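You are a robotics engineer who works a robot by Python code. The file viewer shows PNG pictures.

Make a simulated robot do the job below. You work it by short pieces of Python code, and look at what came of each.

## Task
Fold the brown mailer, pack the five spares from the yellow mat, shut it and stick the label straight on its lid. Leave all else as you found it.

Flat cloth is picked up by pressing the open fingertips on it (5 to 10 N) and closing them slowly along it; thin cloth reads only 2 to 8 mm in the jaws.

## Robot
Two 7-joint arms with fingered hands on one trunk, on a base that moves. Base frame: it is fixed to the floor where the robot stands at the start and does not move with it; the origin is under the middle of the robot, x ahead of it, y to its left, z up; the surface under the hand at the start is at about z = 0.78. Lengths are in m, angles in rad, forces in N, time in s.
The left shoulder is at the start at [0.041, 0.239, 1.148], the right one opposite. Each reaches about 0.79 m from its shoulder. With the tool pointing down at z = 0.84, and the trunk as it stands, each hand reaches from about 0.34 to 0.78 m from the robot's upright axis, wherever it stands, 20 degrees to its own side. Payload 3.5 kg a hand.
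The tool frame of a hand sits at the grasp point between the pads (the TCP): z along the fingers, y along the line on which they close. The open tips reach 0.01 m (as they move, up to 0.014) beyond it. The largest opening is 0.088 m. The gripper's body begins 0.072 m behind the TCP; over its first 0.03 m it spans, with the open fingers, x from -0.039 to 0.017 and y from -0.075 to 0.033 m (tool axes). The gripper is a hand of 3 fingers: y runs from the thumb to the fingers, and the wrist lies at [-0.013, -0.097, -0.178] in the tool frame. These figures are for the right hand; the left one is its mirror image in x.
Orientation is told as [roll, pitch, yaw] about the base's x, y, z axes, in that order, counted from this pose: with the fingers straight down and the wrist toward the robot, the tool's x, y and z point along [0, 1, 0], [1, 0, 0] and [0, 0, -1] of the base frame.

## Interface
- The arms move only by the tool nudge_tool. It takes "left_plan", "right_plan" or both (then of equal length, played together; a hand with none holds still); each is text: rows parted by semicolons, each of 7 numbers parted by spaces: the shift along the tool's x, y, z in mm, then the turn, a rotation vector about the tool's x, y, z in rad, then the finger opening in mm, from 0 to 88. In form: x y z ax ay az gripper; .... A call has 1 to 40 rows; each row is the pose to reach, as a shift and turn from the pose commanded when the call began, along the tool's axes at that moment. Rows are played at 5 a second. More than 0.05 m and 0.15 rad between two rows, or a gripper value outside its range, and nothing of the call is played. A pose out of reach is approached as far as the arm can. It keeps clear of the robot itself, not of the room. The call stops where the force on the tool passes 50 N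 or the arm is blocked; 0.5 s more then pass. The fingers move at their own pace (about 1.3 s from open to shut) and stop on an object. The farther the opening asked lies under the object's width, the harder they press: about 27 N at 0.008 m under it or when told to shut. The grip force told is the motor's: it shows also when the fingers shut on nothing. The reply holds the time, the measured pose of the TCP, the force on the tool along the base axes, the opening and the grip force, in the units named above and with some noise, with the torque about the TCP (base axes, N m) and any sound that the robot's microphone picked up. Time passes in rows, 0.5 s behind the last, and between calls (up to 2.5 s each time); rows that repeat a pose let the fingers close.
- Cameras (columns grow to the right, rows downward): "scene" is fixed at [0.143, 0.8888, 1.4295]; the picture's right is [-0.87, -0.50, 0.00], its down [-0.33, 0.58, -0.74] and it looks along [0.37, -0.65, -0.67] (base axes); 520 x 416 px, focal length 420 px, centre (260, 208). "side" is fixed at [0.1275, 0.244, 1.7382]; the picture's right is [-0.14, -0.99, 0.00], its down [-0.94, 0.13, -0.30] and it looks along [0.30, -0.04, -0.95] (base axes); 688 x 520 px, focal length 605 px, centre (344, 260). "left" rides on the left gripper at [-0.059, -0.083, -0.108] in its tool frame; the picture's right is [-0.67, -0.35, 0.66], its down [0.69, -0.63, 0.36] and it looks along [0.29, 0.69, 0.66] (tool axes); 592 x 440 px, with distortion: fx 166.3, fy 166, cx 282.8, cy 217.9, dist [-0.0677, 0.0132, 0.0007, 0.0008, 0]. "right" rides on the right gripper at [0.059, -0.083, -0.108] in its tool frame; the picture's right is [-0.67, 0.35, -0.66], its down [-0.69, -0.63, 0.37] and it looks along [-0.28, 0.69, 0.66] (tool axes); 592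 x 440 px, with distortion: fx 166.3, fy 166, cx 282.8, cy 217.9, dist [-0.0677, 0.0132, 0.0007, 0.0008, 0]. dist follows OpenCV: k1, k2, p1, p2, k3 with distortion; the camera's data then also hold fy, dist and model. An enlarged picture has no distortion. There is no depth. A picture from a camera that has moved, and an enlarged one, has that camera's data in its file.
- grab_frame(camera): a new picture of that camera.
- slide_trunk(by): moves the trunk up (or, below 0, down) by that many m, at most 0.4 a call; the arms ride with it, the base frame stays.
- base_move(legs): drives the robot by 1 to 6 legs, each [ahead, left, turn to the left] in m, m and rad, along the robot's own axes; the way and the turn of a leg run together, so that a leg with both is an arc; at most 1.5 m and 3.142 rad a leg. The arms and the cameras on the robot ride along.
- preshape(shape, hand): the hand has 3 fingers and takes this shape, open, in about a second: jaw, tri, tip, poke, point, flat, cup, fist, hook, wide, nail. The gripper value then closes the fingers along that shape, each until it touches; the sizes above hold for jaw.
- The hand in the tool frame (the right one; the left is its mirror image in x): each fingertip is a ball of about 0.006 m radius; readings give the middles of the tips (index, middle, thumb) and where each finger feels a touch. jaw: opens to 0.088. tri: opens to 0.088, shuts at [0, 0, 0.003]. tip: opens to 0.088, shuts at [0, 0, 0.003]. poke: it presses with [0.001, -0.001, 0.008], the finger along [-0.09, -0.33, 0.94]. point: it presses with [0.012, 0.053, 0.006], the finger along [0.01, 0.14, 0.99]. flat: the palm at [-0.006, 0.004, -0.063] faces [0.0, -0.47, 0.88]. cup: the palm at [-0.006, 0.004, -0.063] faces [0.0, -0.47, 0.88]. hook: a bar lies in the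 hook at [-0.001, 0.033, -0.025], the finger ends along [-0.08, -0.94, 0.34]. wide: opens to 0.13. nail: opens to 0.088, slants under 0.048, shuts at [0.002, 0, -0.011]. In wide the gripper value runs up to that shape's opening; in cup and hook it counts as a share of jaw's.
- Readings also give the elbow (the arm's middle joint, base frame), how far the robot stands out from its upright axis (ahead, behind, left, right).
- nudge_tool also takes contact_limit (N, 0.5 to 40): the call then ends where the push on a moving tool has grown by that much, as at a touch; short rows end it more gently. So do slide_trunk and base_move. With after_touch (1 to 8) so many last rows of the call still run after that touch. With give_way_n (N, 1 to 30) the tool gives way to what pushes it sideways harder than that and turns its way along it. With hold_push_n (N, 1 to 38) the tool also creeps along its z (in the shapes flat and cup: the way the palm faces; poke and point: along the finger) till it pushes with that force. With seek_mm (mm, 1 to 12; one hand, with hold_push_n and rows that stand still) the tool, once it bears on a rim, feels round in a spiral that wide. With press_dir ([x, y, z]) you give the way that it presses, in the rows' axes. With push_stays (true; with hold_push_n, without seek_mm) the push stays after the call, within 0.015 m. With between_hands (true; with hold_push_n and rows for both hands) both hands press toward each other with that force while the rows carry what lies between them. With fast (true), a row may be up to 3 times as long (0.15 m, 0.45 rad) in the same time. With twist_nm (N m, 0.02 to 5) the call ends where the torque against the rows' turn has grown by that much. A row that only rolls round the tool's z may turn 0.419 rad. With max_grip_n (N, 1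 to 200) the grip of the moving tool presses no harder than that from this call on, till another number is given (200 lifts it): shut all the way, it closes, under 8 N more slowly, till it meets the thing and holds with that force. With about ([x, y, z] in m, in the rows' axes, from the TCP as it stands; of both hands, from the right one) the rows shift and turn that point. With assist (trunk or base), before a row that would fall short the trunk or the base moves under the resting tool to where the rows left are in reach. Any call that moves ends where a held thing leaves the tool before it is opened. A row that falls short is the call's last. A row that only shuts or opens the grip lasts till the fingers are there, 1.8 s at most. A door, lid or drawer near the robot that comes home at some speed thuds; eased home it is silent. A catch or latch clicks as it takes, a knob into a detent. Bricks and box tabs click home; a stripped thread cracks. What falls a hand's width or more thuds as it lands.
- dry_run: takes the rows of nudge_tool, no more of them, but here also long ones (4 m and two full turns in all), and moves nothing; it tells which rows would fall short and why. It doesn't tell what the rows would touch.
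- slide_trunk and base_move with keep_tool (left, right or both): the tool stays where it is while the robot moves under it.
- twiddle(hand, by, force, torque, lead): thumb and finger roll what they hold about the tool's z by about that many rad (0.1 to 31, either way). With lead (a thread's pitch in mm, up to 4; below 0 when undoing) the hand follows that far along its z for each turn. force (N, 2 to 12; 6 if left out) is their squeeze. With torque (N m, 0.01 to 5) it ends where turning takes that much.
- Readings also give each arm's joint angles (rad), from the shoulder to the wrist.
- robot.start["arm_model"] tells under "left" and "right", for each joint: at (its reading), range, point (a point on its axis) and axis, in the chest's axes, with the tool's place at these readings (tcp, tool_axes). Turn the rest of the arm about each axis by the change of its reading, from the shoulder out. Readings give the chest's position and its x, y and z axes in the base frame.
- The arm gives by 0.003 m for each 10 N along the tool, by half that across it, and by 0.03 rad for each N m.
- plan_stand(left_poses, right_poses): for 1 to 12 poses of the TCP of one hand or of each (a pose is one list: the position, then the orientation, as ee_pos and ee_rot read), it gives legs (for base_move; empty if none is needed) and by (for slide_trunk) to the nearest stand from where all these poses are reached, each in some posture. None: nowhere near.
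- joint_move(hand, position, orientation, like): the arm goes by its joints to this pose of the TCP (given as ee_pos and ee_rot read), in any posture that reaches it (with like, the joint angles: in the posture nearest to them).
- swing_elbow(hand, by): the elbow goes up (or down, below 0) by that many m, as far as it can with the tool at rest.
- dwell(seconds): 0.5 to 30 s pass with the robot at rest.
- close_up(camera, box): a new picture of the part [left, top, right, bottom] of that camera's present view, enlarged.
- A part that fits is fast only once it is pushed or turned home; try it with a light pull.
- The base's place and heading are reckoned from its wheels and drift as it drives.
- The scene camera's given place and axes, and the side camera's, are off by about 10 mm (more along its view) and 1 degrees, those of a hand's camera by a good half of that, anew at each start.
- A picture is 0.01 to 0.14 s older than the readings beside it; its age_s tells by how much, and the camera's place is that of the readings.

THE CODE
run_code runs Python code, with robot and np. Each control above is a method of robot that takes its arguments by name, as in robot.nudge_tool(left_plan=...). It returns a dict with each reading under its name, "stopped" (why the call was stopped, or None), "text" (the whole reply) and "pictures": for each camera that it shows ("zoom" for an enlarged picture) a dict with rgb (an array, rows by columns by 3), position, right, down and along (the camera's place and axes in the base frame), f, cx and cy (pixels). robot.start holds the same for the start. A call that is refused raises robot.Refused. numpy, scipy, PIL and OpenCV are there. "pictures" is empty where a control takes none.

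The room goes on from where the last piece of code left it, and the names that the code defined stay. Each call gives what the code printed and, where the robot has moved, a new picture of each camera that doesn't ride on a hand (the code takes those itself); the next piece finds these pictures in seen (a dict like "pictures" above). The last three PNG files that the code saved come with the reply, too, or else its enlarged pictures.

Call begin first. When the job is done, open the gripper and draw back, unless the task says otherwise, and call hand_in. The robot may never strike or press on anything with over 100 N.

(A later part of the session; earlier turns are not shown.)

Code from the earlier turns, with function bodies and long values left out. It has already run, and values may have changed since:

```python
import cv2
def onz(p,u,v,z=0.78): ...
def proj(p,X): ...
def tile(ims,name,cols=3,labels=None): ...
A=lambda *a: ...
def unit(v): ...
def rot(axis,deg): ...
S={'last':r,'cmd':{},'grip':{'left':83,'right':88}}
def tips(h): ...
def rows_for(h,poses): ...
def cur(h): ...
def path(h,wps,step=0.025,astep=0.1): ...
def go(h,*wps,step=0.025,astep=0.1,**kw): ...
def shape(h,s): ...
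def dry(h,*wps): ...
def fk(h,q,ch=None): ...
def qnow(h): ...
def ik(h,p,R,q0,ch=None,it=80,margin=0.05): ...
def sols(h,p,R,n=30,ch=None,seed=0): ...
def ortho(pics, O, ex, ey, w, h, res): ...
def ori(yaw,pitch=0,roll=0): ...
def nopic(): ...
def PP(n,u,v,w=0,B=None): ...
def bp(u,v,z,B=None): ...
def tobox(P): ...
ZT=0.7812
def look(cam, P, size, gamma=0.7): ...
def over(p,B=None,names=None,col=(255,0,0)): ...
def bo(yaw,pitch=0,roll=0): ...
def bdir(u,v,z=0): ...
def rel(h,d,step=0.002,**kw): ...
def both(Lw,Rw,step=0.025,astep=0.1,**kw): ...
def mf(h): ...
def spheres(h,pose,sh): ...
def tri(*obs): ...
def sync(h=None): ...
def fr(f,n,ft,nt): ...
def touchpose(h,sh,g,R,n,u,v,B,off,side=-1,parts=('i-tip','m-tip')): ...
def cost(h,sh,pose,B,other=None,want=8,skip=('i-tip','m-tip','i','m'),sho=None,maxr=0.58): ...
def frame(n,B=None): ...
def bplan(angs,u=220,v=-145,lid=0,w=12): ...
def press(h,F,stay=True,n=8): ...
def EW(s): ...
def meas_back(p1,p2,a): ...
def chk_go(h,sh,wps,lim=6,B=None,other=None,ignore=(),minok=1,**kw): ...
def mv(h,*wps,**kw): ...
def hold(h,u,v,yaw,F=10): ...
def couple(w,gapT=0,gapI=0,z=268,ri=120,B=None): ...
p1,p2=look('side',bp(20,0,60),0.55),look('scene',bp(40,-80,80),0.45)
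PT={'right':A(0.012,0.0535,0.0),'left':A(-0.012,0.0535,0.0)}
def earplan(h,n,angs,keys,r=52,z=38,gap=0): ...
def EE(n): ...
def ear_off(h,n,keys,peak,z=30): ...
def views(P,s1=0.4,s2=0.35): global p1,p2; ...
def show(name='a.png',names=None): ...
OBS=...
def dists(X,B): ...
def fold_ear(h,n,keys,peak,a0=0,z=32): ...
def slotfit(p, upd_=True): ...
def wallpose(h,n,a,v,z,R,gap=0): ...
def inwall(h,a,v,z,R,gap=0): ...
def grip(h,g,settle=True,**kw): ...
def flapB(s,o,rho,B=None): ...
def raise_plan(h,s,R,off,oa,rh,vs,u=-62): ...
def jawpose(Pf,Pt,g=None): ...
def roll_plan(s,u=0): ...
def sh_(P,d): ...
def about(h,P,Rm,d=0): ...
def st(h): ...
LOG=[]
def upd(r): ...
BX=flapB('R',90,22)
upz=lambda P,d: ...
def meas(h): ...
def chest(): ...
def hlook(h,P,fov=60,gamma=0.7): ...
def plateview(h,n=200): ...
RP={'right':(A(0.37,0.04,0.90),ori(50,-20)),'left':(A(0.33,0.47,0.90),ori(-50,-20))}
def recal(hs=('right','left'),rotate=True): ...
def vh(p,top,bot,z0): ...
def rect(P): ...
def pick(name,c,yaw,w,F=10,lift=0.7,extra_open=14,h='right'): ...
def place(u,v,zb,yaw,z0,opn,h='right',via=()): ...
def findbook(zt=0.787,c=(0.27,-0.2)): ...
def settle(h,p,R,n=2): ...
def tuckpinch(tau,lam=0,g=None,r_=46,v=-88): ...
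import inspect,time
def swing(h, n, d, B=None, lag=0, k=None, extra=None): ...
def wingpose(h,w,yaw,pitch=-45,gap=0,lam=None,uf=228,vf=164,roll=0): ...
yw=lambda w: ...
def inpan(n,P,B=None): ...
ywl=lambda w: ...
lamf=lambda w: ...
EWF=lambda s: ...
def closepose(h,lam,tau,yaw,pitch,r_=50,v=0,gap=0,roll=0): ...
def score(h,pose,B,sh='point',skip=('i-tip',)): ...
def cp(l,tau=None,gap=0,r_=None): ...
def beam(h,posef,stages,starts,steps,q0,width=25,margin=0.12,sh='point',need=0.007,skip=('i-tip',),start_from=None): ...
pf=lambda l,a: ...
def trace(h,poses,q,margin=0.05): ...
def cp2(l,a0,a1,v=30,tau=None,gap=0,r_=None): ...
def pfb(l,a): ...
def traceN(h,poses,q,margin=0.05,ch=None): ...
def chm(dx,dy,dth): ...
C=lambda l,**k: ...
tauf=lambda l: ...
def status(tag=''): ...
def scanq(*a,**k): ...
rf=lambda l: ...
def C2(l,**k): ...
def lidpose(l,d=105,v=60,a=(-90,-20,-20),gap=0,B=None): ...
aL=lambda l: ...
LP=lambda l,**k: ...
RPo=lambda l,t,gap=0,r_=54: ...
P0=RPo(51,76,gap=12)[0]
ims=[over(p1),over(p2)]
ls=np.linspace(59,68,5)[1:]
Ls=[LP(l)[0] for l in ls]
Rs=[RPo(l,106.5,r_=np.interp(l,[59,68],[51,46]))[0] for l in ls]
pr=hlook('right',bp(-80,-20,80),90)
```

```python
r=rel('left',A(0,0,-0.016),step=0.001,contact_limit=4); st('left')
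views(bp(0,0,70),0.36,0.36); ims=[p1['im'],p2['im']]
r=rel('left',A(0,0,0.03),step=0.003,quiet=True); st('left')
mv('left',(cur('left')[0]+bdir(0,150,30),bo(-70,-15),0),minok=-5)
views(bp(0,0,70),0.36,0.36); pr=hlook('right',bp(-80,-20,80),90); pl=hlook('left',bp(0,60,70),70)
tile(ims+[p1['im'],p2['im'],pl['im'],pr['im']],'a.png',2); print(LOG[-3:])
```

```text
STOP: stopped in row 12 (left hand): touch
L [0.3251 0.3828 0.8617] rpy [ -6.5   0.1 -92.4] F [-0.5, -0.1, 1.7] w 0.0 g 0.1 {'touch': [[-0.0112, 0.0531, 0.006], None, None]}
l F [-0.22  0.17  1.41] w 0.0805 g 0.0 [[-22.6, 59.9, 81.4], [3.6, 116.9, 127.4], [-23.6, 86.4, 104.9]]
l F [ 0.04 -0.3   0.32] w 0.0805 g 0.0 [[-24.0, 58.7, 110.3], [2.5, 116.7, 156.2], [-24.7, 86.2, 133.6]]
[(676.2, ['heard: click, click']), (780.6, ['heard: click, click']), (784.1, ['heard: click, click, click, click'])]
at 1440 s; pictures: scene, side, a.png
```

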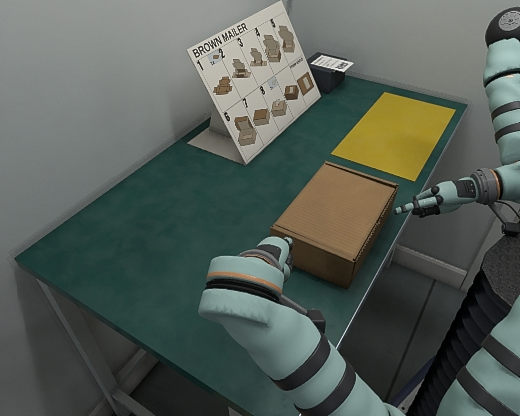

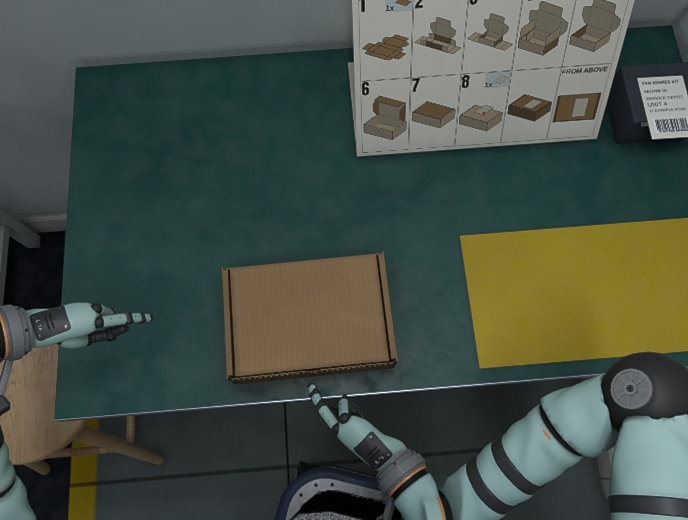

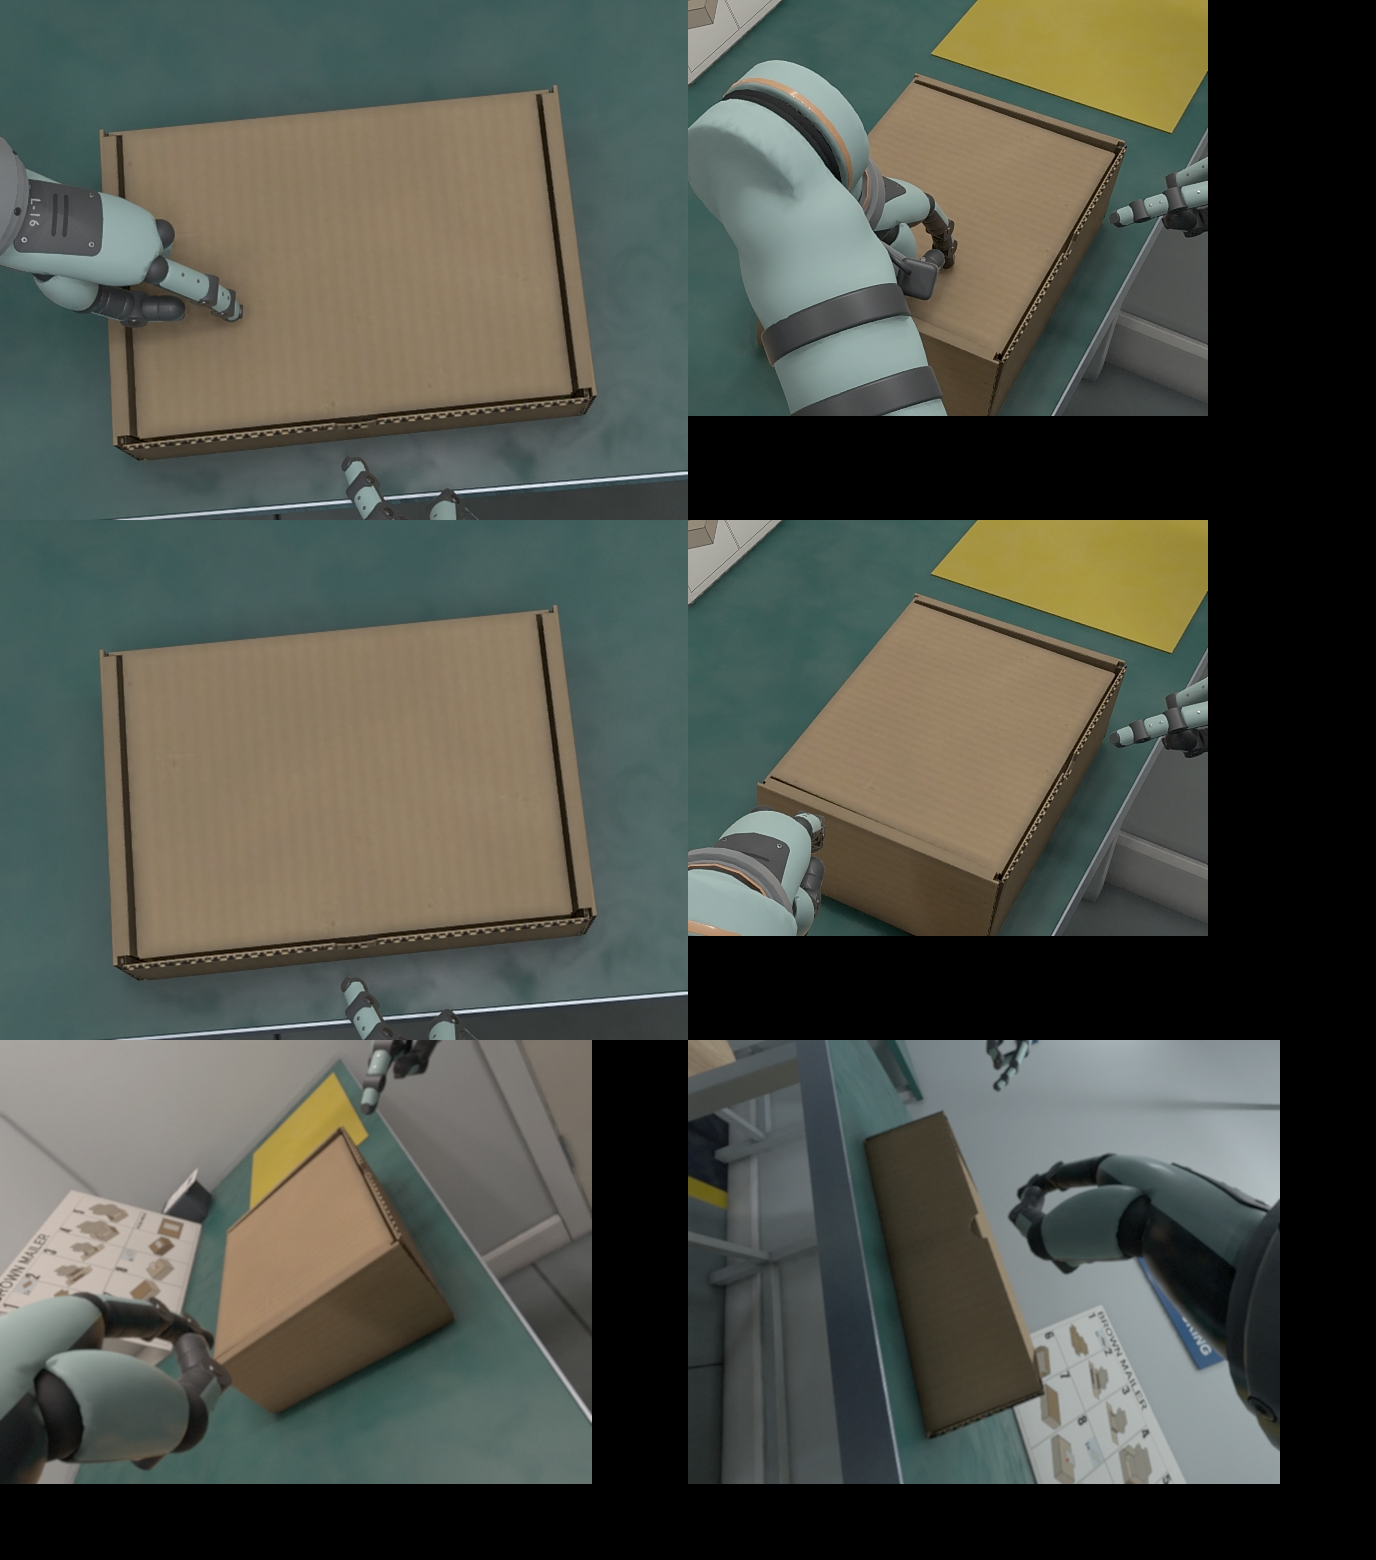

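```python
BX.update(lid=90.5,tuck=88)
PL=A(0.62,-0.38,0.86)
la=look('side',PL,0.22); lb=look('scene',PL,0.24); lc=look('side',A(0.64,-0.17,0.85),0.2); ld=look('scene',A(0.64,-0.17,0.85),0.22)
big=lambda p,k: cv2.resize(p['im'],None,fx=k,fy=k,interpolation=cv2.INTER_CUBIC)
tile([big(la,1.4),big(lb,1.75),big(lc,1.4),big(ld,1.75)],'a.png',2)
print(la['im'].shape,lb['im'].shape); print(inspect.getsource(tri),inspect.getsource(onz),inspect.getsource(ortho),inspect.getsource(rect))
```

```text
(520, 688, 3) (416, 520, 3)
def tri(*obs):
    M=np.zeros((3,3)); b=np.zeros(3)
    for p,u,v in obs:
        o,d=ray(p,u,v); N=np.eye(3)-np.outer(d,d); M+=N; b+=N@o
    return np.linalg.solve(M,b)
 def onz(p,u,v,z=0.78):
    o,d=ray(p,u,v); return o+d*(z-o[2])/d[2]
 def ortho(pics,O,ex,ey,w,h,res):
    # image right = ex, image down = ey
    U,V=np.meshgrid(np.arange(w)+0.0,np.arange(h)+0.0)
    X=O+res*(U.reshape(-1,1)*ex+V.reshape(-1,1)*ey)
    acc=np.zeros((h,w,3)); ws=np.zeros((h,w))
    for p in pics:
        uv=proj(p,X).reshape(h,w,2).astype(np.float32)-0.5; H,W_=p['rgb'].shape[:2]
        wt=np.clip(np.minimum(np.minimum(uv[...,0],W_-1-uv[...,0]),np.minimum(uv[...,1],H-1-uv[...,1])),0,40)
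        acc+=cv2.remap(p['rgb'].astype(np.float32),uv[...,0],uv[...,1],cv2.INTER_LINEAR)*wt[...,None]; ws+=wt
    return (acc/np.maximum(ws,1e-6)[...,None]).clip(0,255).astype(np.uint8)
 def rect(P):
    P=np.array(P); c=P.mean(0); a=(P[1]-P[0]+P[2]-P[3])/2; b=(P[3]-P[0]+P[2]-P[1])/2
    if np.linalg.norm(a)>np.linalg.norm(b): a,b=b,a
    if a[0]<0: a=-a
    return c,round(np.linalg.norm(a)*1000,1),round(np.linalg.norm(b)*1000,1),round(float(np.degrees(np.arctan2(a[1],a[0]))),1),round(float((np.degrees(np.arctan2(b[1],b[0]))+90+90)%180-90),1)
at 1440 s; pictures: a.png
```

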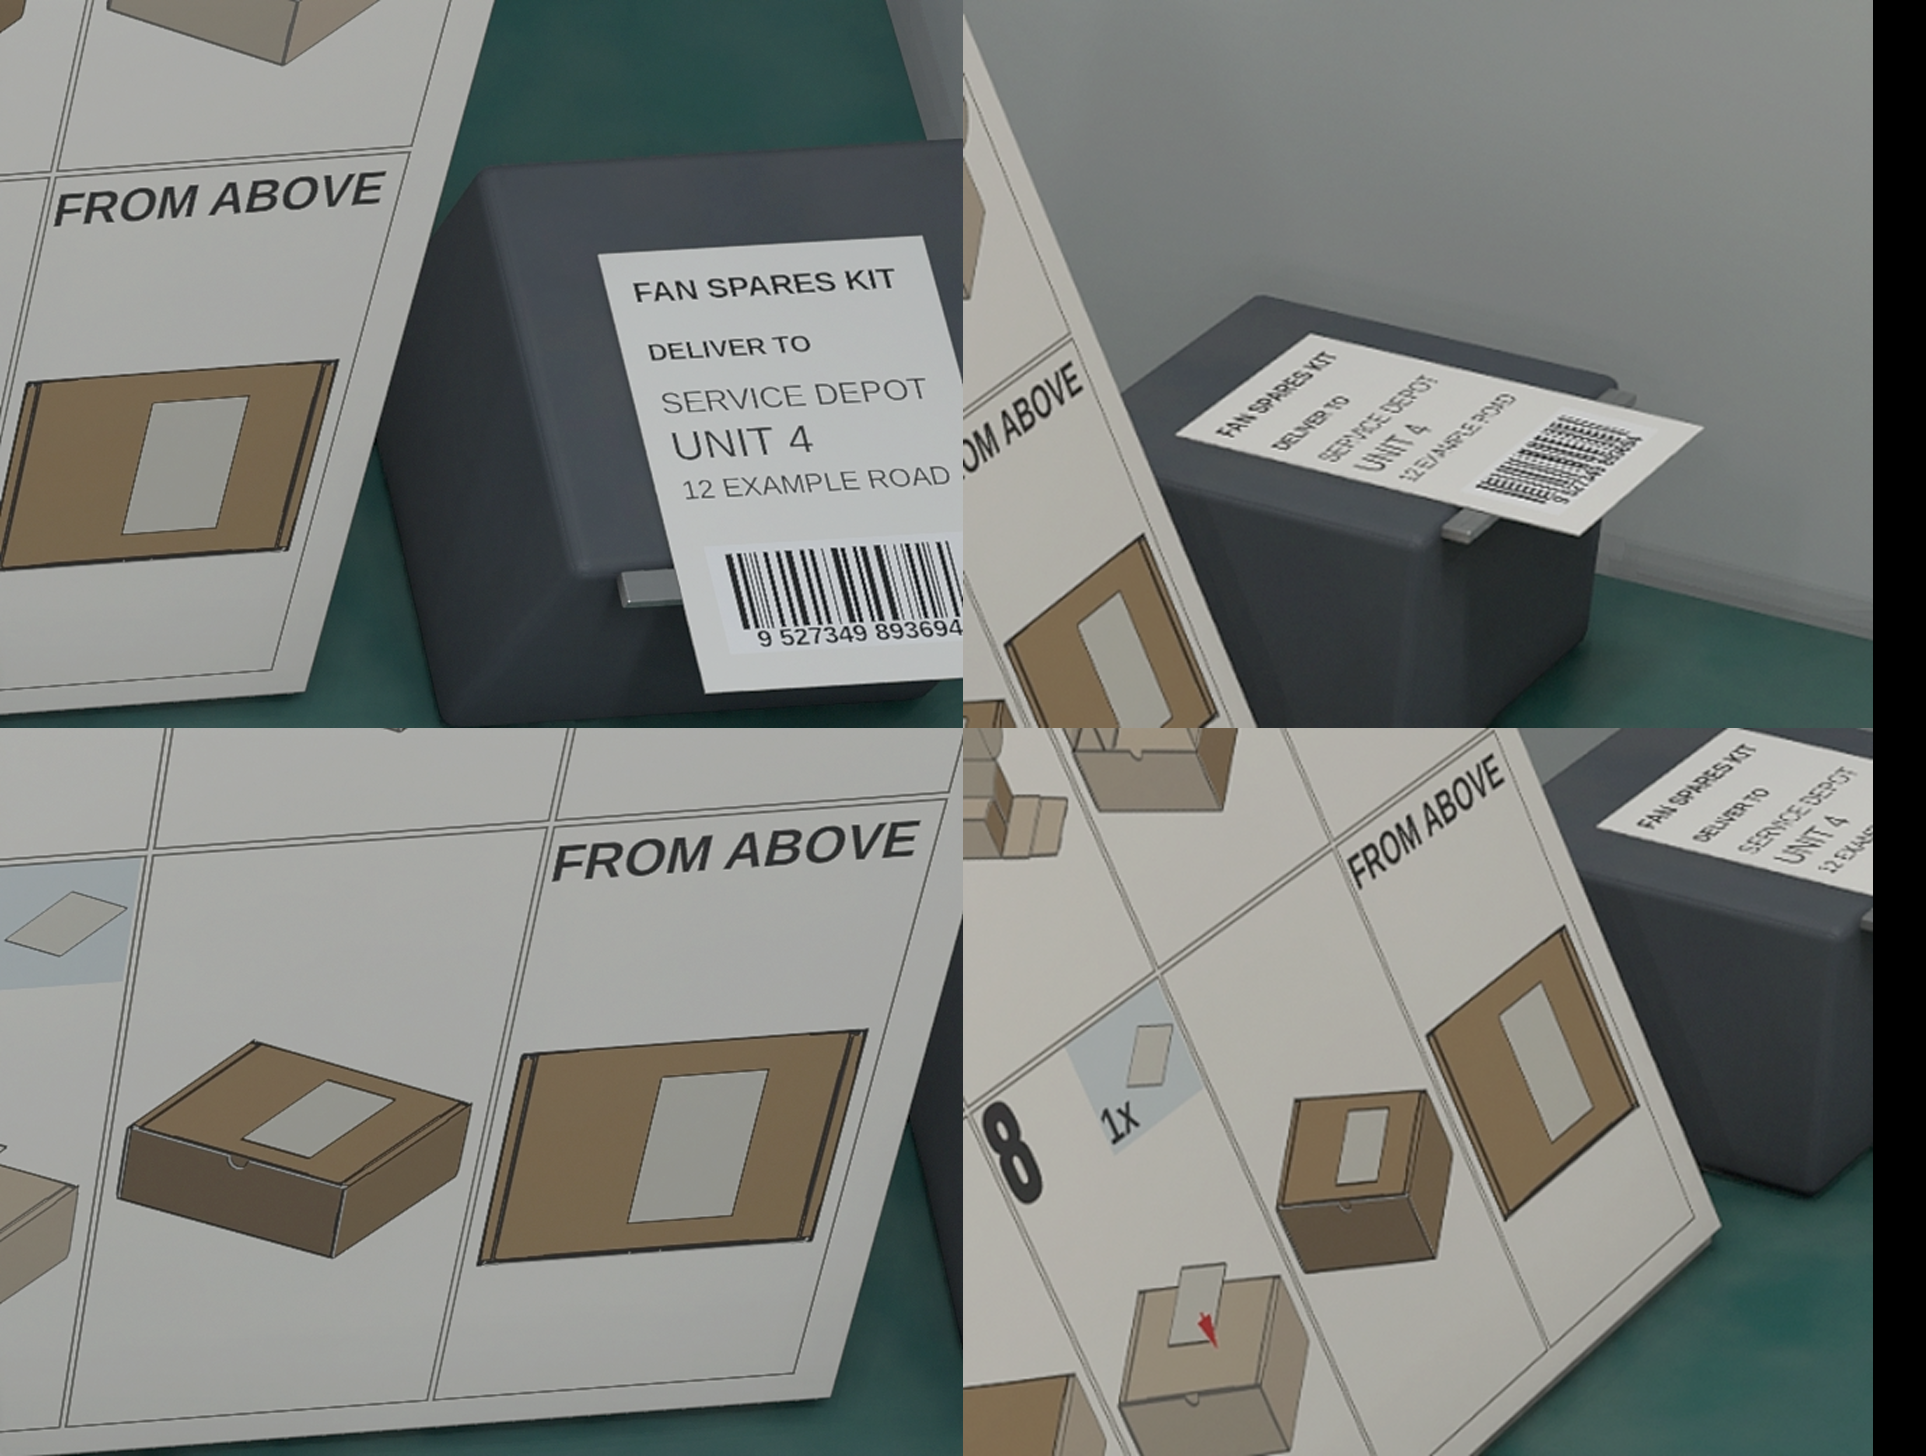

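```python
sa=lambda x,y:(la,x/1.4,y/1.4); sb=lambda x,y:(lb,(x-963)/1.75,y/1.75)
TL=tri(sa(598,255),sb(1176,435)); TR=tri(sa(922,236),sb(1311,334)); BL=tri(sa(705,693),sb(1580,536))
zl=np.mean([TL[2],TR[2],BL[2]]); BR=onz(*sb(1704,427),BL[2])
for n,P in (('TL',TL),('TR',TR),('BR',BR),('BL',BL)): print(n,np.round(P,4))
print(rect([TL,TR,BR,BL]), np.linalg.norm(TL-TR),np.linalg.norm(TL-BL))
bar=tri(sa(623,600),sb(1459,538)); print('bar front-left',np.round(bar,4)); dc=tri(sa(582,570),sb(1418,540)); print('disp corner',np.round(dc,4)); print('disp foot',np.round(onz(*sa(443,724),ZT),4))
print('bar right',np.round(onz(*sb(1634,396),bar[2]),4))
# card: homography of the from-above drawing
src=np.float32([[524,1054],[868,1029],[810,1240],[478,1265]]); dst=np.float32([[82.5,121.5],[82.5,-121.5],[-82.5,-121.5],[-82.5,121.5]])
Hm=cv2.getPerspectiveTransform(src,dst); Lc=cv2.perspectiveTransform(np.float32([[[661,1077],[769,1069],[732,1215],[627,1223]]]),Hm)[0]; print(np.round(Lc,1),Lc.mean(0))
print('card corner',np.round(tri((lc,831/1.4,(1396-728)/1.4),(ld,(1721-963)/1.75,(1226-728)/1.75)),4))
# wall
print('wall/table edge',np.round(onz(*sb(1598,575),ZT),3),np.round(onz(*sb(1870,638),ZT),3),np.round(onz(*sa(888,2),ZT),3)); nopic()
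```

```text
TL [ 0.66   -0.3158  0.8568]
TR [ 0.655  -0.3911  0.8572]
BR [ 0.5423 -0.3852  0.8567]
BL [ 0.5463 -0.3086  0.8567]
(array([ 0.6009, -0.3502,  0.8569]), np.float64(76.1), np.float64(113.4), 86.6, 86.7) 0.0755042566090305 0.11388459512992212
bar front-left [ 0.5736 -0.2987  0.8539]
disp corner [ 0.5817 -0.2911  0.8548]
disp foot [ 0.5821 -0.2911  0.7812]
bar right [ 0.5673 -0.4014  0.8539]
[[ 57.1  19.2]
 [ 57.1 -57.5]
 [-57.1 -58.2]
 [-57.2  18.3]] [ -0.0333 -19.555 ]
card corner [ 0.593  -0.2576  0.7864]
wall/table edge [ 0.586 -0.449  0.781] [ 0.507 -0.447  0.781] [ 0.769 -0.458  0.781]
at 1440 s; pictures: n.png
```

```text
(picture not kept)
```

```python
LB=dict(TL=TL,TR=TR,BR=BR,BL=BL)
print(OBS)
mv('right',(cur('right')[0]+bdir(0,-60,50),bo(55,-30,-15),0),(A(0.30,0.02,0.95),ori(45,-20),0))
mv('left',(A(0.30,0.62,0.98),ori(-55,-20),0))
def legs_to(x,y,th):
    x0,y0,t0=S['last']['robot x, y, heading']; d=rot((0,0,1),-np.degrees(t0))@A(x-x0,y-y0,0)
    return [[float(d[0]),float(d[1]),0.0],[0.0,0.0,float(th-t0)]]
lg=legs_to(-0.07,0.13,-0.22); print(lg)
r=upd(robot.base_move(legs=lg)); sync(); print(r['stopped'],r['robot x, y, heading'],np.round(cur('left')[0],3),np.round(cur('right')[0],3))
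mv('left',(RP['left'][0]+A(0,0.02,0.0),RP['left'][1],0))
mv('right',(RP['right'][0],RP['right'][1],0))
recal(); recal(); nopic()
```

```text
{'fan': (array([0.3438, 0.3062]), 0.059, 0.8112), 's1': (array([0.3165, 0.2118]), 0.03, 0.8232), 's2': (array([0.3561, 0.2108]), 0.03, 0.8232)}
[[0.1178694517815964, -0.09652544916604079, 0.0], [0.0, 0.0, 0.13399999999999998]]
None [-0.0677, 0.129, -0.219] [0.324 0.543 0.981] [ 0.407 -0.052  0.95 ]
right match 0.99 shift mm [0.4 1.  0. ]
left match 0.97 shift mm [-0.6  0.8  0. ]
turn deg 0.11
right match 0.98 shift mm [ 0.  -0.4  0. ]
left match 0.98 shift mm [ 0.2 -0.2  0. ]
turn deg -0.01
at 1451 s; pictures: scene, side, n.png
```

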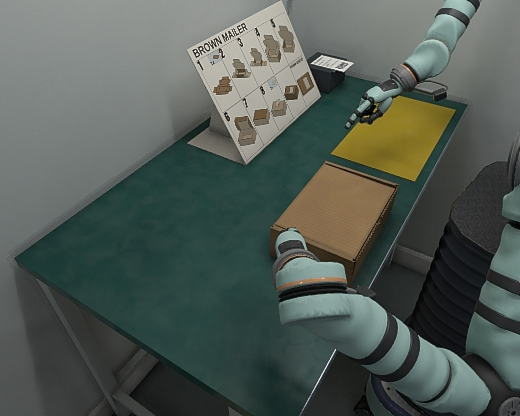

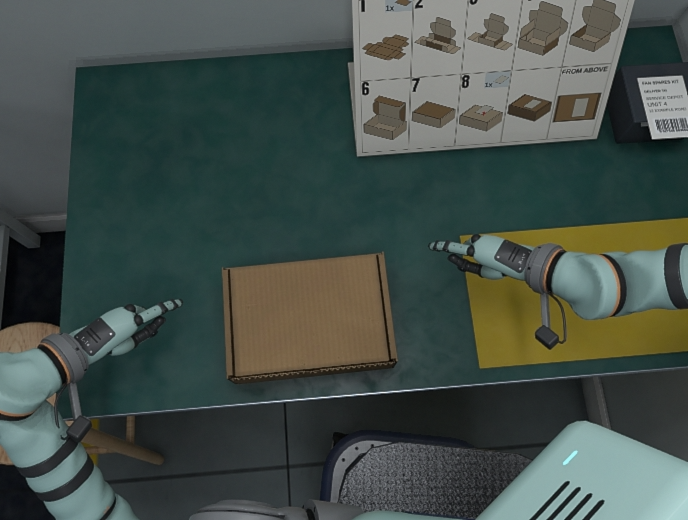

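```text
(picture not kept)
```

```python
l_=S['last']; print({k:l_[k] for k in ('right_elbow','left_elbow','chest position','chest axes','right_joint angles','stands out','trunk travel left (down, up)')})
print(np.round(fk('right',qnow('right'),chest())[2],3))
M=(LB['BL']+LB['BR'])/2; el=unit((LB['TL']+LB['TR'])/2-M); HL=np.degrees(np.arctan2(el[1],el[0])); print(M,HL)
for pitch in (-55,-62,-68):
  for dy in (0,-12):
    Rg=ori(HL+dy,pitch); Pg=M+el*0.012-Rg[:,2]*0.003
    nm,X=spheres('right',(Pg,Rg,25),'jaw'); print(pitch,dy,'lowest',round((X[:,2]-X[:,3]).min()-ZT,3),'rightmost',round((X[:,1]-X[:,3]).min(),3),'wrist',np.round(Pg+Rg@A(-0.013,-0.097,-0.178),3))
    q,e=ik('right',Pg,Rg,qnow('right')); print('   ',round(e,4),np.round(q,2),np.round(fk('right',q,chest())[2][3:6],2).tolist())
```

```text
{'right_elbow': [0.1982, -0.268, 1.2431], 'left_elbow': [0.0226, 0.5257, 0.8678], 'chest position': [-0.0457, 0.1246, 1.1219], 'chest axes': [[0.961, -0.2165, -0.1722], [0.2196, 0.9756, -0.0011], [0.1683, -0.0368, 0.9851]], 'right_joint angles': [2.056, 0.846, -2.189, 2.131, -0.318, -0.48, 2.442], 'stands out': [0.469, 0.239, 0.598, 0.399], 'trunk travel left (down, up)': [-0.201, 0.254]}
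[[-0.048 -0.053  1.116]
 [-0.039 -0.115  1.141]
 [ 0.027 -0.165  1.177]
 [ 0.201 -0.269  1.243]
 [ 0.244 -0.215  1.177]
 [ 0.278 -0.086  1.035]
 [ 0.307 -0.05   1.006]]
[ 0.5443 -0.3469  0.8567] -3.305381897060482
-55 0 lowest 0.05 rightmost -0.396 wrist [ 0.352 -0.349  0.881]
    0.0001 [ 1.04  1.03 -1.32  1.2  -1.07 -0.71  2.95] [[0.11, -0.37, 1.03], [0.19, -0.38, 0.98], [0.35, -0.35, 0.88]]
-55 -12 lowest 0.05 rightmost -0.366 wrist [ 0.356 -0.306  0.881]
    0.0 [ 1.37  0.99 -1.9   1.29 -0.36 -1.15  2.95] [[0.15, -0.35, 1.08], [0.23, -0.35, 1.02], [0.36, -0.31, 0.88]]
-62 0 lowest 0.028 rightmost -0.396 wrist [ 0.351 -0.349  0.856]
    0.0051 [ 0.76  0.86 -0.77  1.14 -1.57 -0.56  2.95] [[0.08, -0.34, 0.96], [0.16, -0.36, 0.92], [0.35, -0.34, 0.86]]
-62 -12 lowest 0.028 rightmost -0.365 wrist [ 0.355 -0.306  0.856]
    0.0 [ 1.2   0.96 -1.67  1.22 -0.54 -1.2   2.95] [[0.14, -0.35, 1.04], [0.21, -0.35, 0.98], [0.36, -0.31, 0.86]]
-68 0 lowest 0.006 rightmost -0.396 wrist [ 0.352 -0.349  0.835]
    0.0306 [ 0.67  0.78 -0.61  1.12 -1.71 -0.59  2.95] [[0.07, -0.33, 0.93], [0.15, -0.35, 0.89], [0.34, -0.34, 0.84]]
-68 -12 lowest 0.006 rightmost -0.364 wrist [ 0.356 -0.306  0.835]
    0.0 [ 1.04  0.9  -1.41  1.13 -0.77 -1.19  2.95] [[0.13, -0.34, 1.0], [0.2, -0.35, 0.95], [0.36, -0.31, 0.83]]
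at 1451 s; pictures: none, as the robot has not moved
```

```python
Rg=ori(HL,-60); Pg=M+el*0.012-Rg[:,2]*0.003
for m,q,e_ in sols('right',Pg,Rg,n=40)[:14]: print(round(m,2),np.round(q,2),np.round(e_,2))
print()
Pw=(A(0.47,0.0,1.0),ori(20,-45),0)
for m,q,e_ in sols('right',Pw[0],Pw[1],n=40)[:10]: print(round(m,2),np.round(q,2),np.round(e_,2))
r=robot.dry_run(right_plan=rows_for('right',path('right',[Pw],0.2,0.6))); print(r['text'])
```

```text
1.1 [ 0.7   0.79 -0.59  1.13  1.11  0.41 -0.35] [ 0.07 -0.33  0.94]
1.1 [ 0.72  0.81 -0.63  1.13  1.16  0.43 -0.37] [ 0.08 -0.33  0.95]
1.1 [ 0.7   0.78 -0.56  1.13  1.08  0.39 -0.32] [ 0.07 -0.33  0.94]
1.1 [ 0.7   0.79 -0.58  1.13  1.09  0.4  -0.33] [ 0.07 -0.33  0.94]
0.9 [ 0.61  0.5  -0.05  1.13 -0.45  0.23  0.84] [ 0.07 -0.27  0.89]
0.88 [ 0.61  0.48 -0.01  1.13 -0.62  0.25  0.96] [ 0.08 -0.27  0.89]
0.78 [ 1.25  0.99 -1.79  1.15  1.74  1.06 -0.48] [ 0.14 -0.35  1.06]
0.75 [ 0.62  0.34  0.21  1.13 -1.2   0.37  1.29] [ 0.09 -0.24  0.87]
0.72 [ 0.63  0.32  0.24  1.13 -1.28  0.39  1.31] [ 0.09 -0.23  0.87]
0.71 [ 0.63  0.31  0.28  1.13 -1.33  0.41  1.33] [ 0.09 -0.23  0.87]
0.7 [ 0.63  0.3   0.29  1.13 -1.35  0.42  1.33] [ 0.09 -0.23  0.87]
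0.64 [ 0.65  0.24  0.39  1.13  1.88 -0.49 -1.54] [ 0.1  -0.21  0.87]
0.62 [ 1.33  0.98 -1.94  1.14  1.79  1.13 -0.46] [ 0.15 -0.35  1.07]
0.52 [ 0.71  0.12  0.62  1.13  1.69 -0.66 -1.47] [ 0.12 -0.18  0.87]

0.45 [ 0.63  0.08 -0.25  2.07  0.58 -1.19  0.36] [ 0.1  -0.15  0.86]
0.44 [ 0.68  0.25 -0.35  2.07  0.54 -1.13  0.55] [ 0.11 -0.2   0.87]
0.42 [ 0.98  0.74 -0.8   2.09  0.35 -1.01  1.28] [ 0.14 -0.31  0.98]
0.42 [ 1.08  0.82 -0.93  2.09  0.3  -1.    1.45] [ 0.15 -0.32  1.01]
0.33 [ 2.13  0.83 -2.19  2.09  2.53  1.18 -1.01] [ 0.2  -0.26  1.26]
0.25 [ 1.85  0.95 -1.86  2.1   2.61  1.1  -1.31] [ 0.19 -0.31  1.2 ]
0.21 [ 0.58 -0.19 -0.08  2.07  0.61 -1.28  0.07] [ 0.09 -0.07  0.85]
0.05 [ 0.58 -0.35  0.02  2.06  0.62 -1.33 -0.1 ] [ 0.09 -0.03  0.86]
0.05 [ 2.23  0.75 -2.33  2.09  0.04 -1.23  2.95] [ 0.2  -0.23  1.28]
0.05 [ 1.3   0.93 -1.21  2.1   2.81  1.01 -1.91] [ 0.16 -0.34  1.07]
every row is in reach
right fingertips at the last pose, as now bent (base frame): [[0.501, 0.023, 1.038], [0.436, -0.021, 1.031], [0.467, 0.015, 1.034]]
at 1451 s; pictures: scene, side
```

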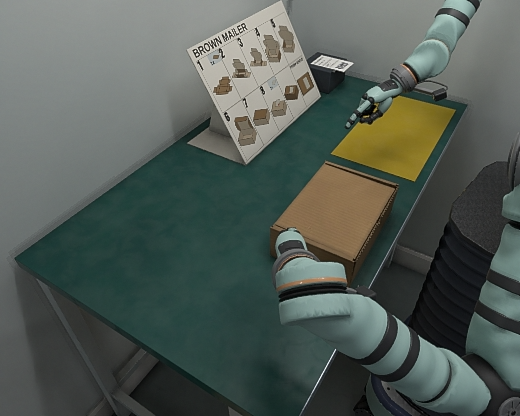

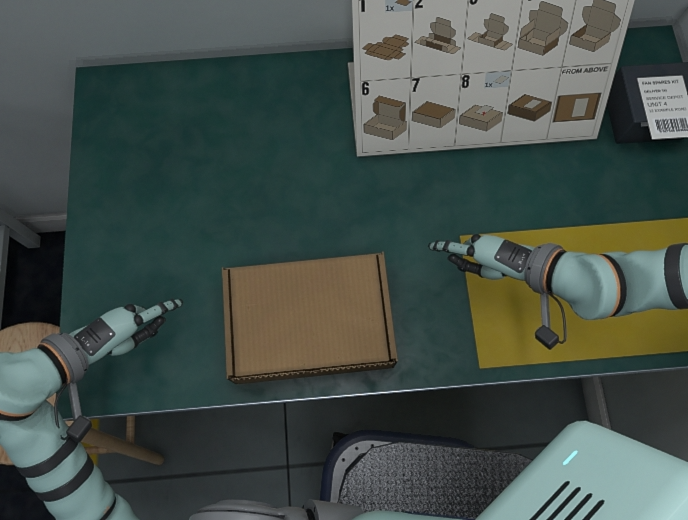

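```python
mv('right',(A(0.40,0.06,0.99),ori(45,-30),0),(A(0.46,0.12,1.01),ori(35,-45),0))
print(S['last']['right_elbow'])
for k in range(3):
    dz=0.875-S['last']['right_elbow'][2]
    if dz>-0.015: break
    r=upd(robot.swing_elbow(hand='right',by=float(max(dz,-0.3)))); print(r['right_elbow'],r['right_joint angles'],r['stopped'])
sync(); shape('right','jaw'); sync()
Ppre=(Pg-el*0.07,Rg,30)
Pmid=(A(0.47,-0.15,0.95),ori(5,-52),30)
q=qnow('right')
for P in path('right',[Pmid,Ppre,(Pg,Rg,30)],0.05,0.3):
    q,e=ik('right',P[0],P[1],q); print(np.round(P[0],2),round(e,4),np.round(q,2),np.round(fk('right',q,chest())[2][3],2))
dry('right',Pmid,Ppre,(Pg,Rg,30));
```

```text
[0.2261, -0.2301, 1.2274]
[0.1674, -0.2132, 0.9285] [0.949, 0.349, -0.693, 1.967, 0.541, -0.983, 0.796] None
[0.1325, -0.1267, 0.8777] [0.763, 0.038, -0.443, 1.957, 0.642, -1.124, 0.372] None
[0.46 0.08 1.  ] 0.0 [ 0.69  0.09 -0.4   2.01  0.6  -1.09  0.36] [ 0.11 -0.15  0.87]
[0.46 0.03 0.99] 0.0 [ 0.62  0.14 -0.35  2.05  0.57 -1.04  0.35] [ 0.09 -0.16  0.86]
[ 0.46 -0.01  0.98] 0.0 [ 0.55  0.19 -0.29  2.08  0.54 -0.98  0.34] [ 0.07 -0.18  0.85]
[ 0.47 -0.06  0.97] 0.0 [ 0.49  0.23 -0.23  2.08  0.51 -0.91  0.32] [ 0.06 -0.19  0.84]
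[ 0.47 -0.1   0.96] 0.0 [ 0.44  0.26 -0.17  2.07  0.48 -0.83  0.3 ] [ 0.04 -0.2   0.84]
[ 0.47 -0.15  0.95] 0.0 [ 0.4   0.28 -0.1   2.03  0.44 -0.74  0.29] [ 0.03 -0.21  0.84]
[ 0.47 -0.19  0.93] 0.0 [ 0.36  0.35 -0.07  1.96  0.46 -0.58  0.24] [ 0.01 -0.23  0.84]
[ 0.48 -0.23  0.91] 0.0 [ 0.34  0.43 -0.06  1.86  0.48 -0.41  0.19] [ 0.   -0.25  0.85]
[ 0.48 -0.27  0.89] 0.0001 [ 0.33  0.5  -0.06  1.74  0.5  -0.24  0.14] [-0.01 -0.27  0.86]
[ 0.48 -0.3   0.88] 0.0001 [ 0.34  0.58 -0.09  1.61  0.51 -0.05  0.11] [-0.01 -0.29  0.87]
[ 0.48 -0.34  0.86] 0.0001 [ 0.37  0.65 -0.14  1.45  0.5   0.14  0.1 ] [-0.   -0.31  0.88]
[ 0.52 -0.35  0.86] 0.0001 [ 0.5   0.65 -0.21  1.3   0.49  0.18  0.1 ] [ 0.03 -0.31  0.89]
[ 0.55 -0.35  0.86] 0.0001 [ 0.63  0.64 -0.29  1.12  0.48  0.25  0.12] [ 0.07 -0.3   0.91]
every row is in reach
right fingertips at the last pose, as now bent (base frame): [[0.582, -0.346, 0.895], [0.581, -0.36, 0.896], [0.531, -0.347, 0.811]]
at 1457 s; pictures: scene, side
```

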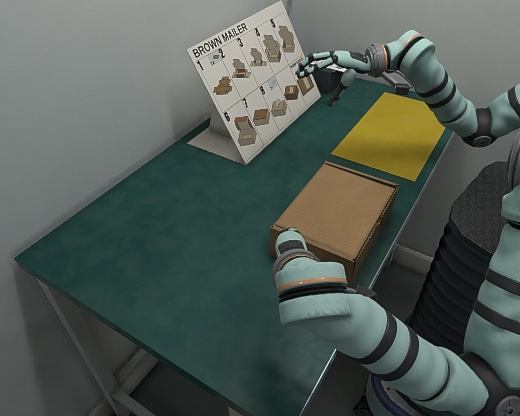

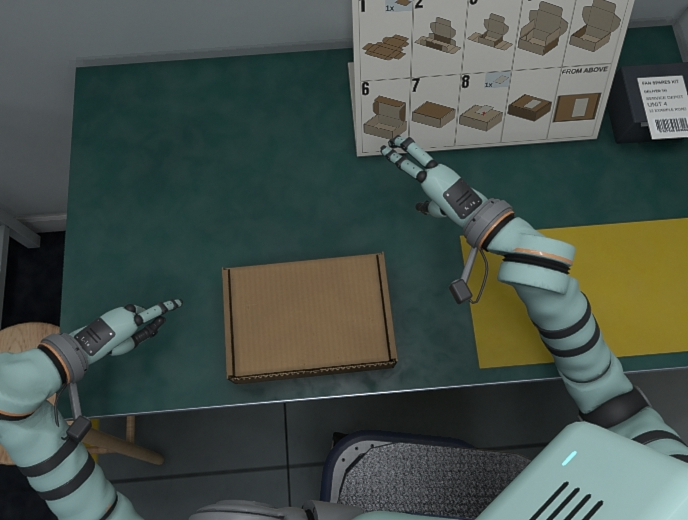

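```python
r=go('right',Pmid,quiet=True); print(r['right_elbow'])
r=go('right',(A(0.47,-0.27,0.905),ori(0,-57),30),quiet=True); print(r['right_elbow'])
r=go('right',(Ppre[0]+A(0,0,0.015),Rg,30),contact_limit=8,quiet=True); print(r['right_elbow'],r['stopped'])
if r['right_elbow'][1]>-0.34:
    r=go('right',Ppre,contact_limit=6); print(r['right_elbow'])
r=upd(robot.dwell(seconds=1)); print(np.round(tips('right'),4))
def lov(p,P=None):
    im=p['im'].copy(); P=P if P is not None else [LB[k] for k in ('TL','TR','BR','BL')]
    cv2.polylines(im,[np.int32(np.round((proj(p,np.array(P))-0.5)*16))],True,(255,0,0),1,cv2.LINE_AA,4)
    for Q in tips('right'):
        u_,v_=proj(p,Q)[0]-0.5; cv2.circle(im,(int(u_*16),int(v_*16)),int(16*0.006*p['f']/abs((Q-p['position'])@p['along'])),(0,255,0),1,cv2.LINE_AA,4)
    return im
c_=(M+cur('right')[0])/2
la=look('side',c_,0.25); lb=look('scene',c_,0.3); pr=hlook('right',M,70)
tile([lov(la),lov(lb),lov(pr)],'a.png',3)
```

```text
[0.0222, -0.235, 0.8485]
[-0.0162, -0.2853, 0.8663]
[-0.0027, -0.3085, 0.8851] None
R [ 0.4841 -0.3446  0.8566] rpy [ -0.1 -60.   -3.3] F [0.3, 0.0, -0.6] w 0.0298 g 0.1 
[-0.0069, -0.3026, 0.8804]
[[ 0.4995 -0.3386  0.8741]
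 [ 0.4975 -0.353   0.8745]
 [ 0.4762 -0.3425  0.8363]]
at 1468 s; pictures: scene, side
```

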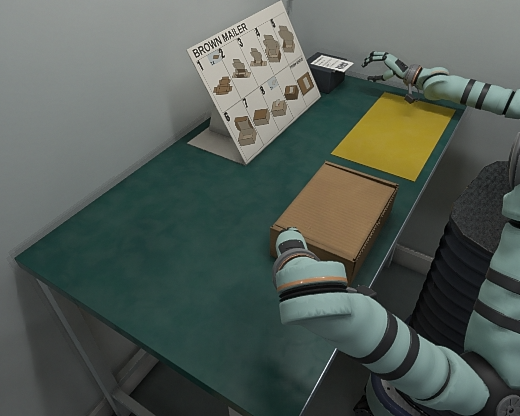

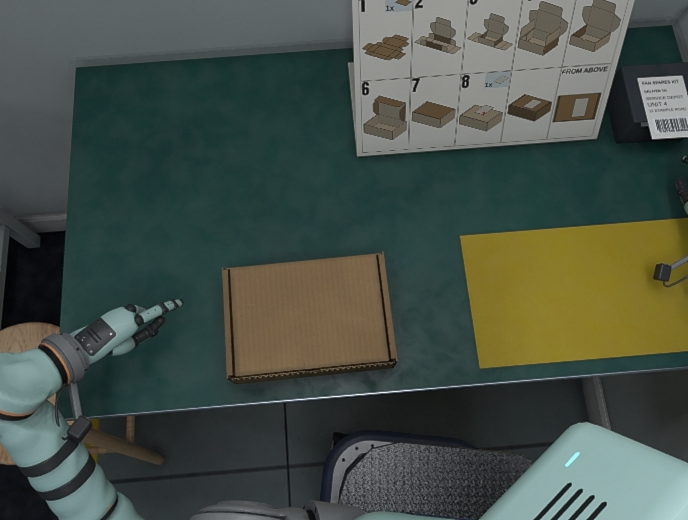

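```python
tile([lov(la),cv2.resize(lov(lb),None,fx=1.7,fy=1.7,interpolation=cv2.INTER_CUBIC),cv2.resize(lov(pr),None,fx=1.5,fy=1.5,interpolation=cv2.INTER_CUBIC)],'a.png',2)
```

```text
at 1468 s; pictures: a.png
```

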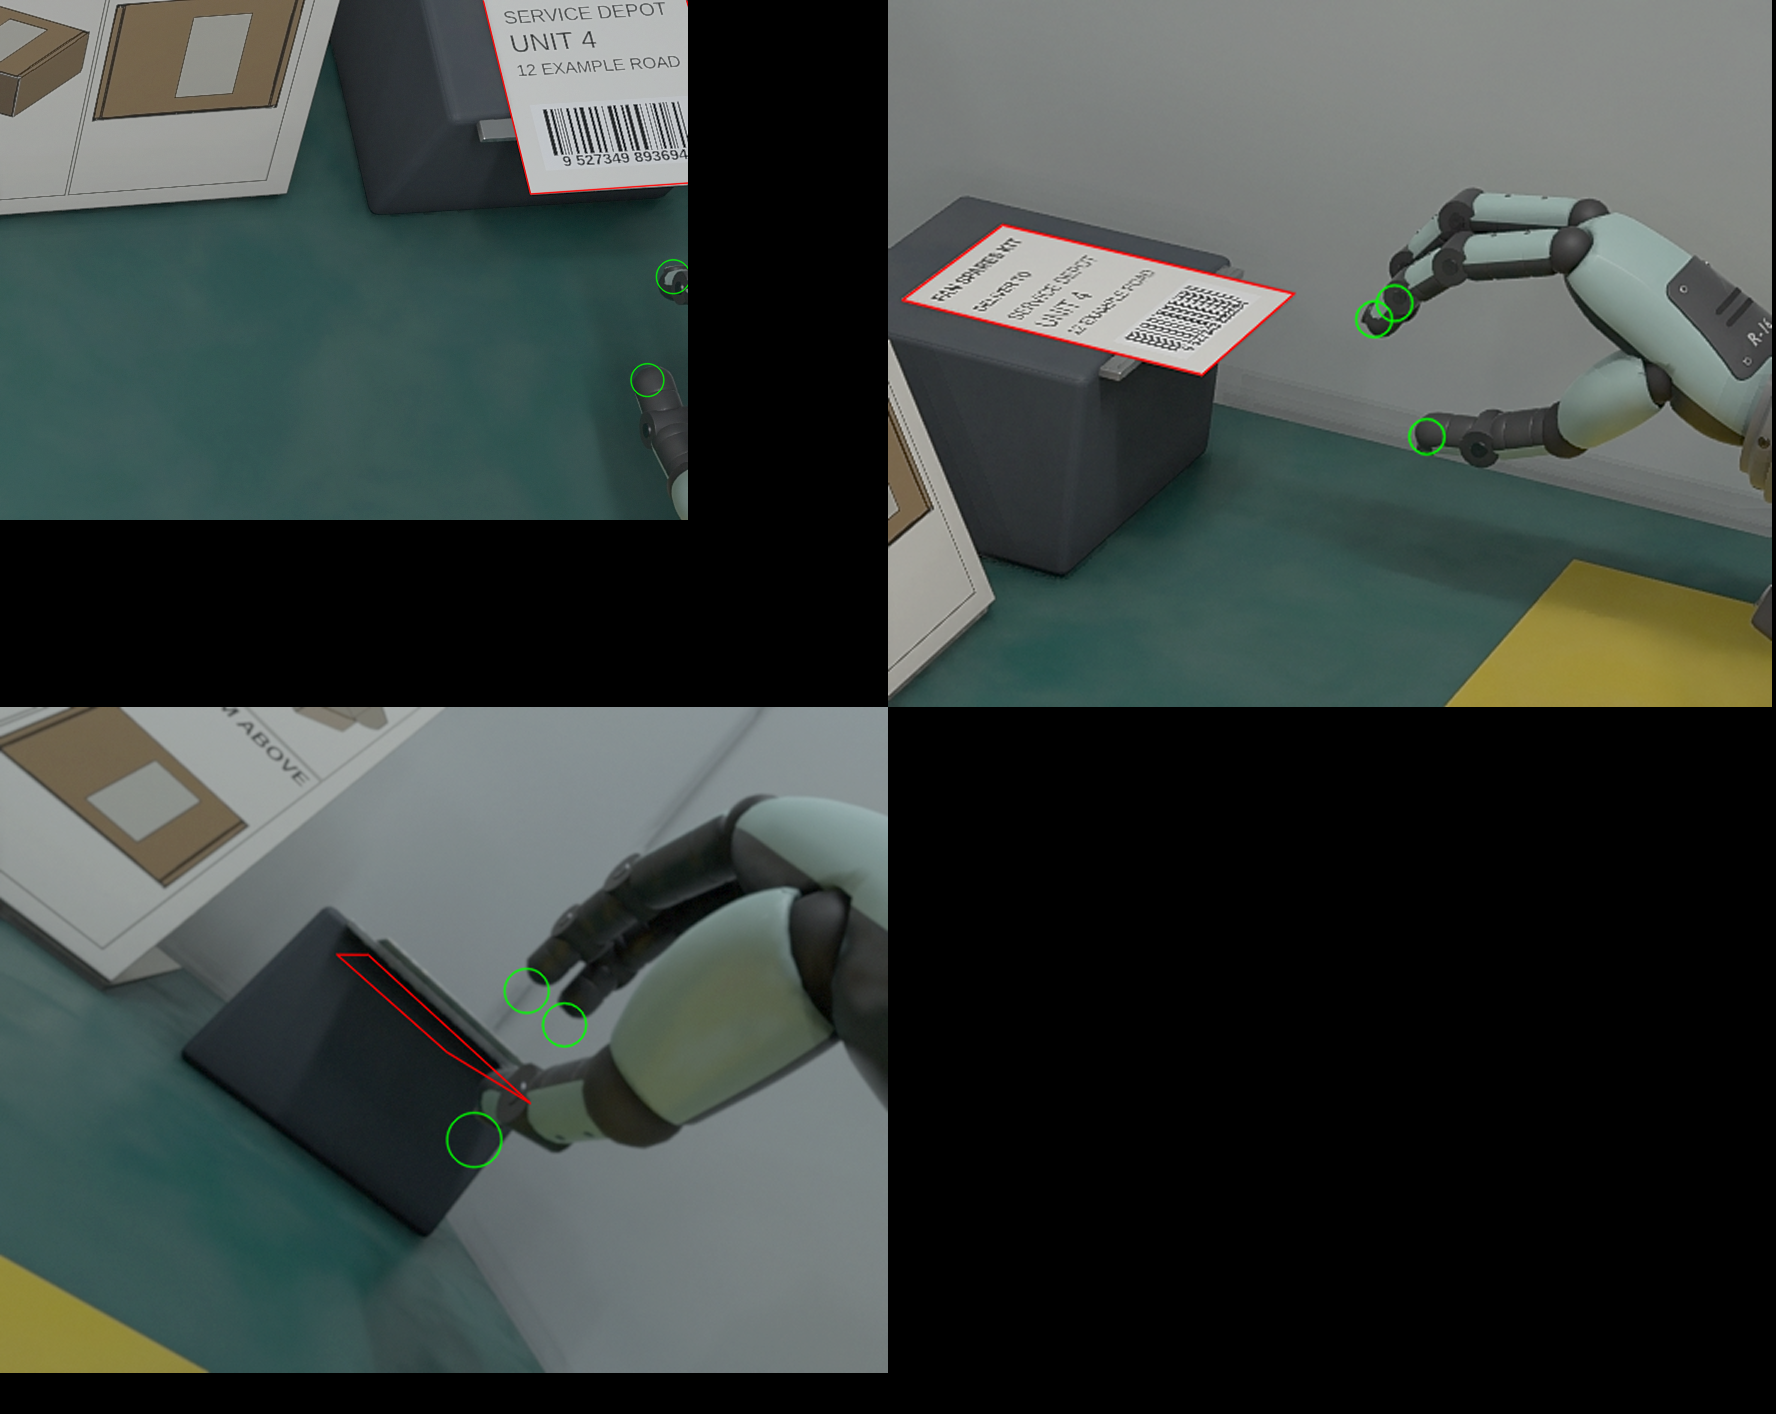

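```python
Rg=ori(HL,-63); Pg=M+el*0.014-Rg[:,2]*0.003+Rg[:,0]*0.001
r=go('right',(Pg-el*0.04,Rg,26),contact_limit=5,quiet=True); print(r['stopped'],r['right_elbow'])
r=go('right',(Pg,Rg,26),step=0.005,contact_limit=3); print(r['right_elbow'])
r=upd(robot.dwell(seconds=1))
en=np.cross(A(0,0,1),el)
inl=lambda P: np.round(1000*A((P-M)@el,(P-M)@en,P[2]-M[2]),1)
print([inl(T).tolist() for T in tips('right')], inl(meas('right')[0]),inl(Pg))
def lview(P,name='a.png',s=0.22,Q=None):
    global la,lb,pr
    la=look('side',P,s); lb=look('scene',P,s*1.1); pr=hlook('right',P,80)
    tile([lov(la,Q),cv2.resize(lov(lb,Q),None,fx=1.7,fy=1.7,interpolation=cv2.INTER_CUBIC),pr['im']],name,2)
lview(M)
```

```text
None [0.0268, -0.2985, 0.8884]
R [ 0.5551 -0.3481  0.8584] rpy [  0.4 -63.3  -3.6] F [0.0, -0.1, -0.4] w 0.0261 g 0.0 
[0.0735, -0.2923, 0.9032]
[[23.7, 6.1, 17.7], [22.4, -8.2, 18.3], [5.0, 1.3, -16.2]] [11.4  0.8  1.8] [11.3  1.   1.4]
at 1473 s; pictures: scene, side, a.png
```

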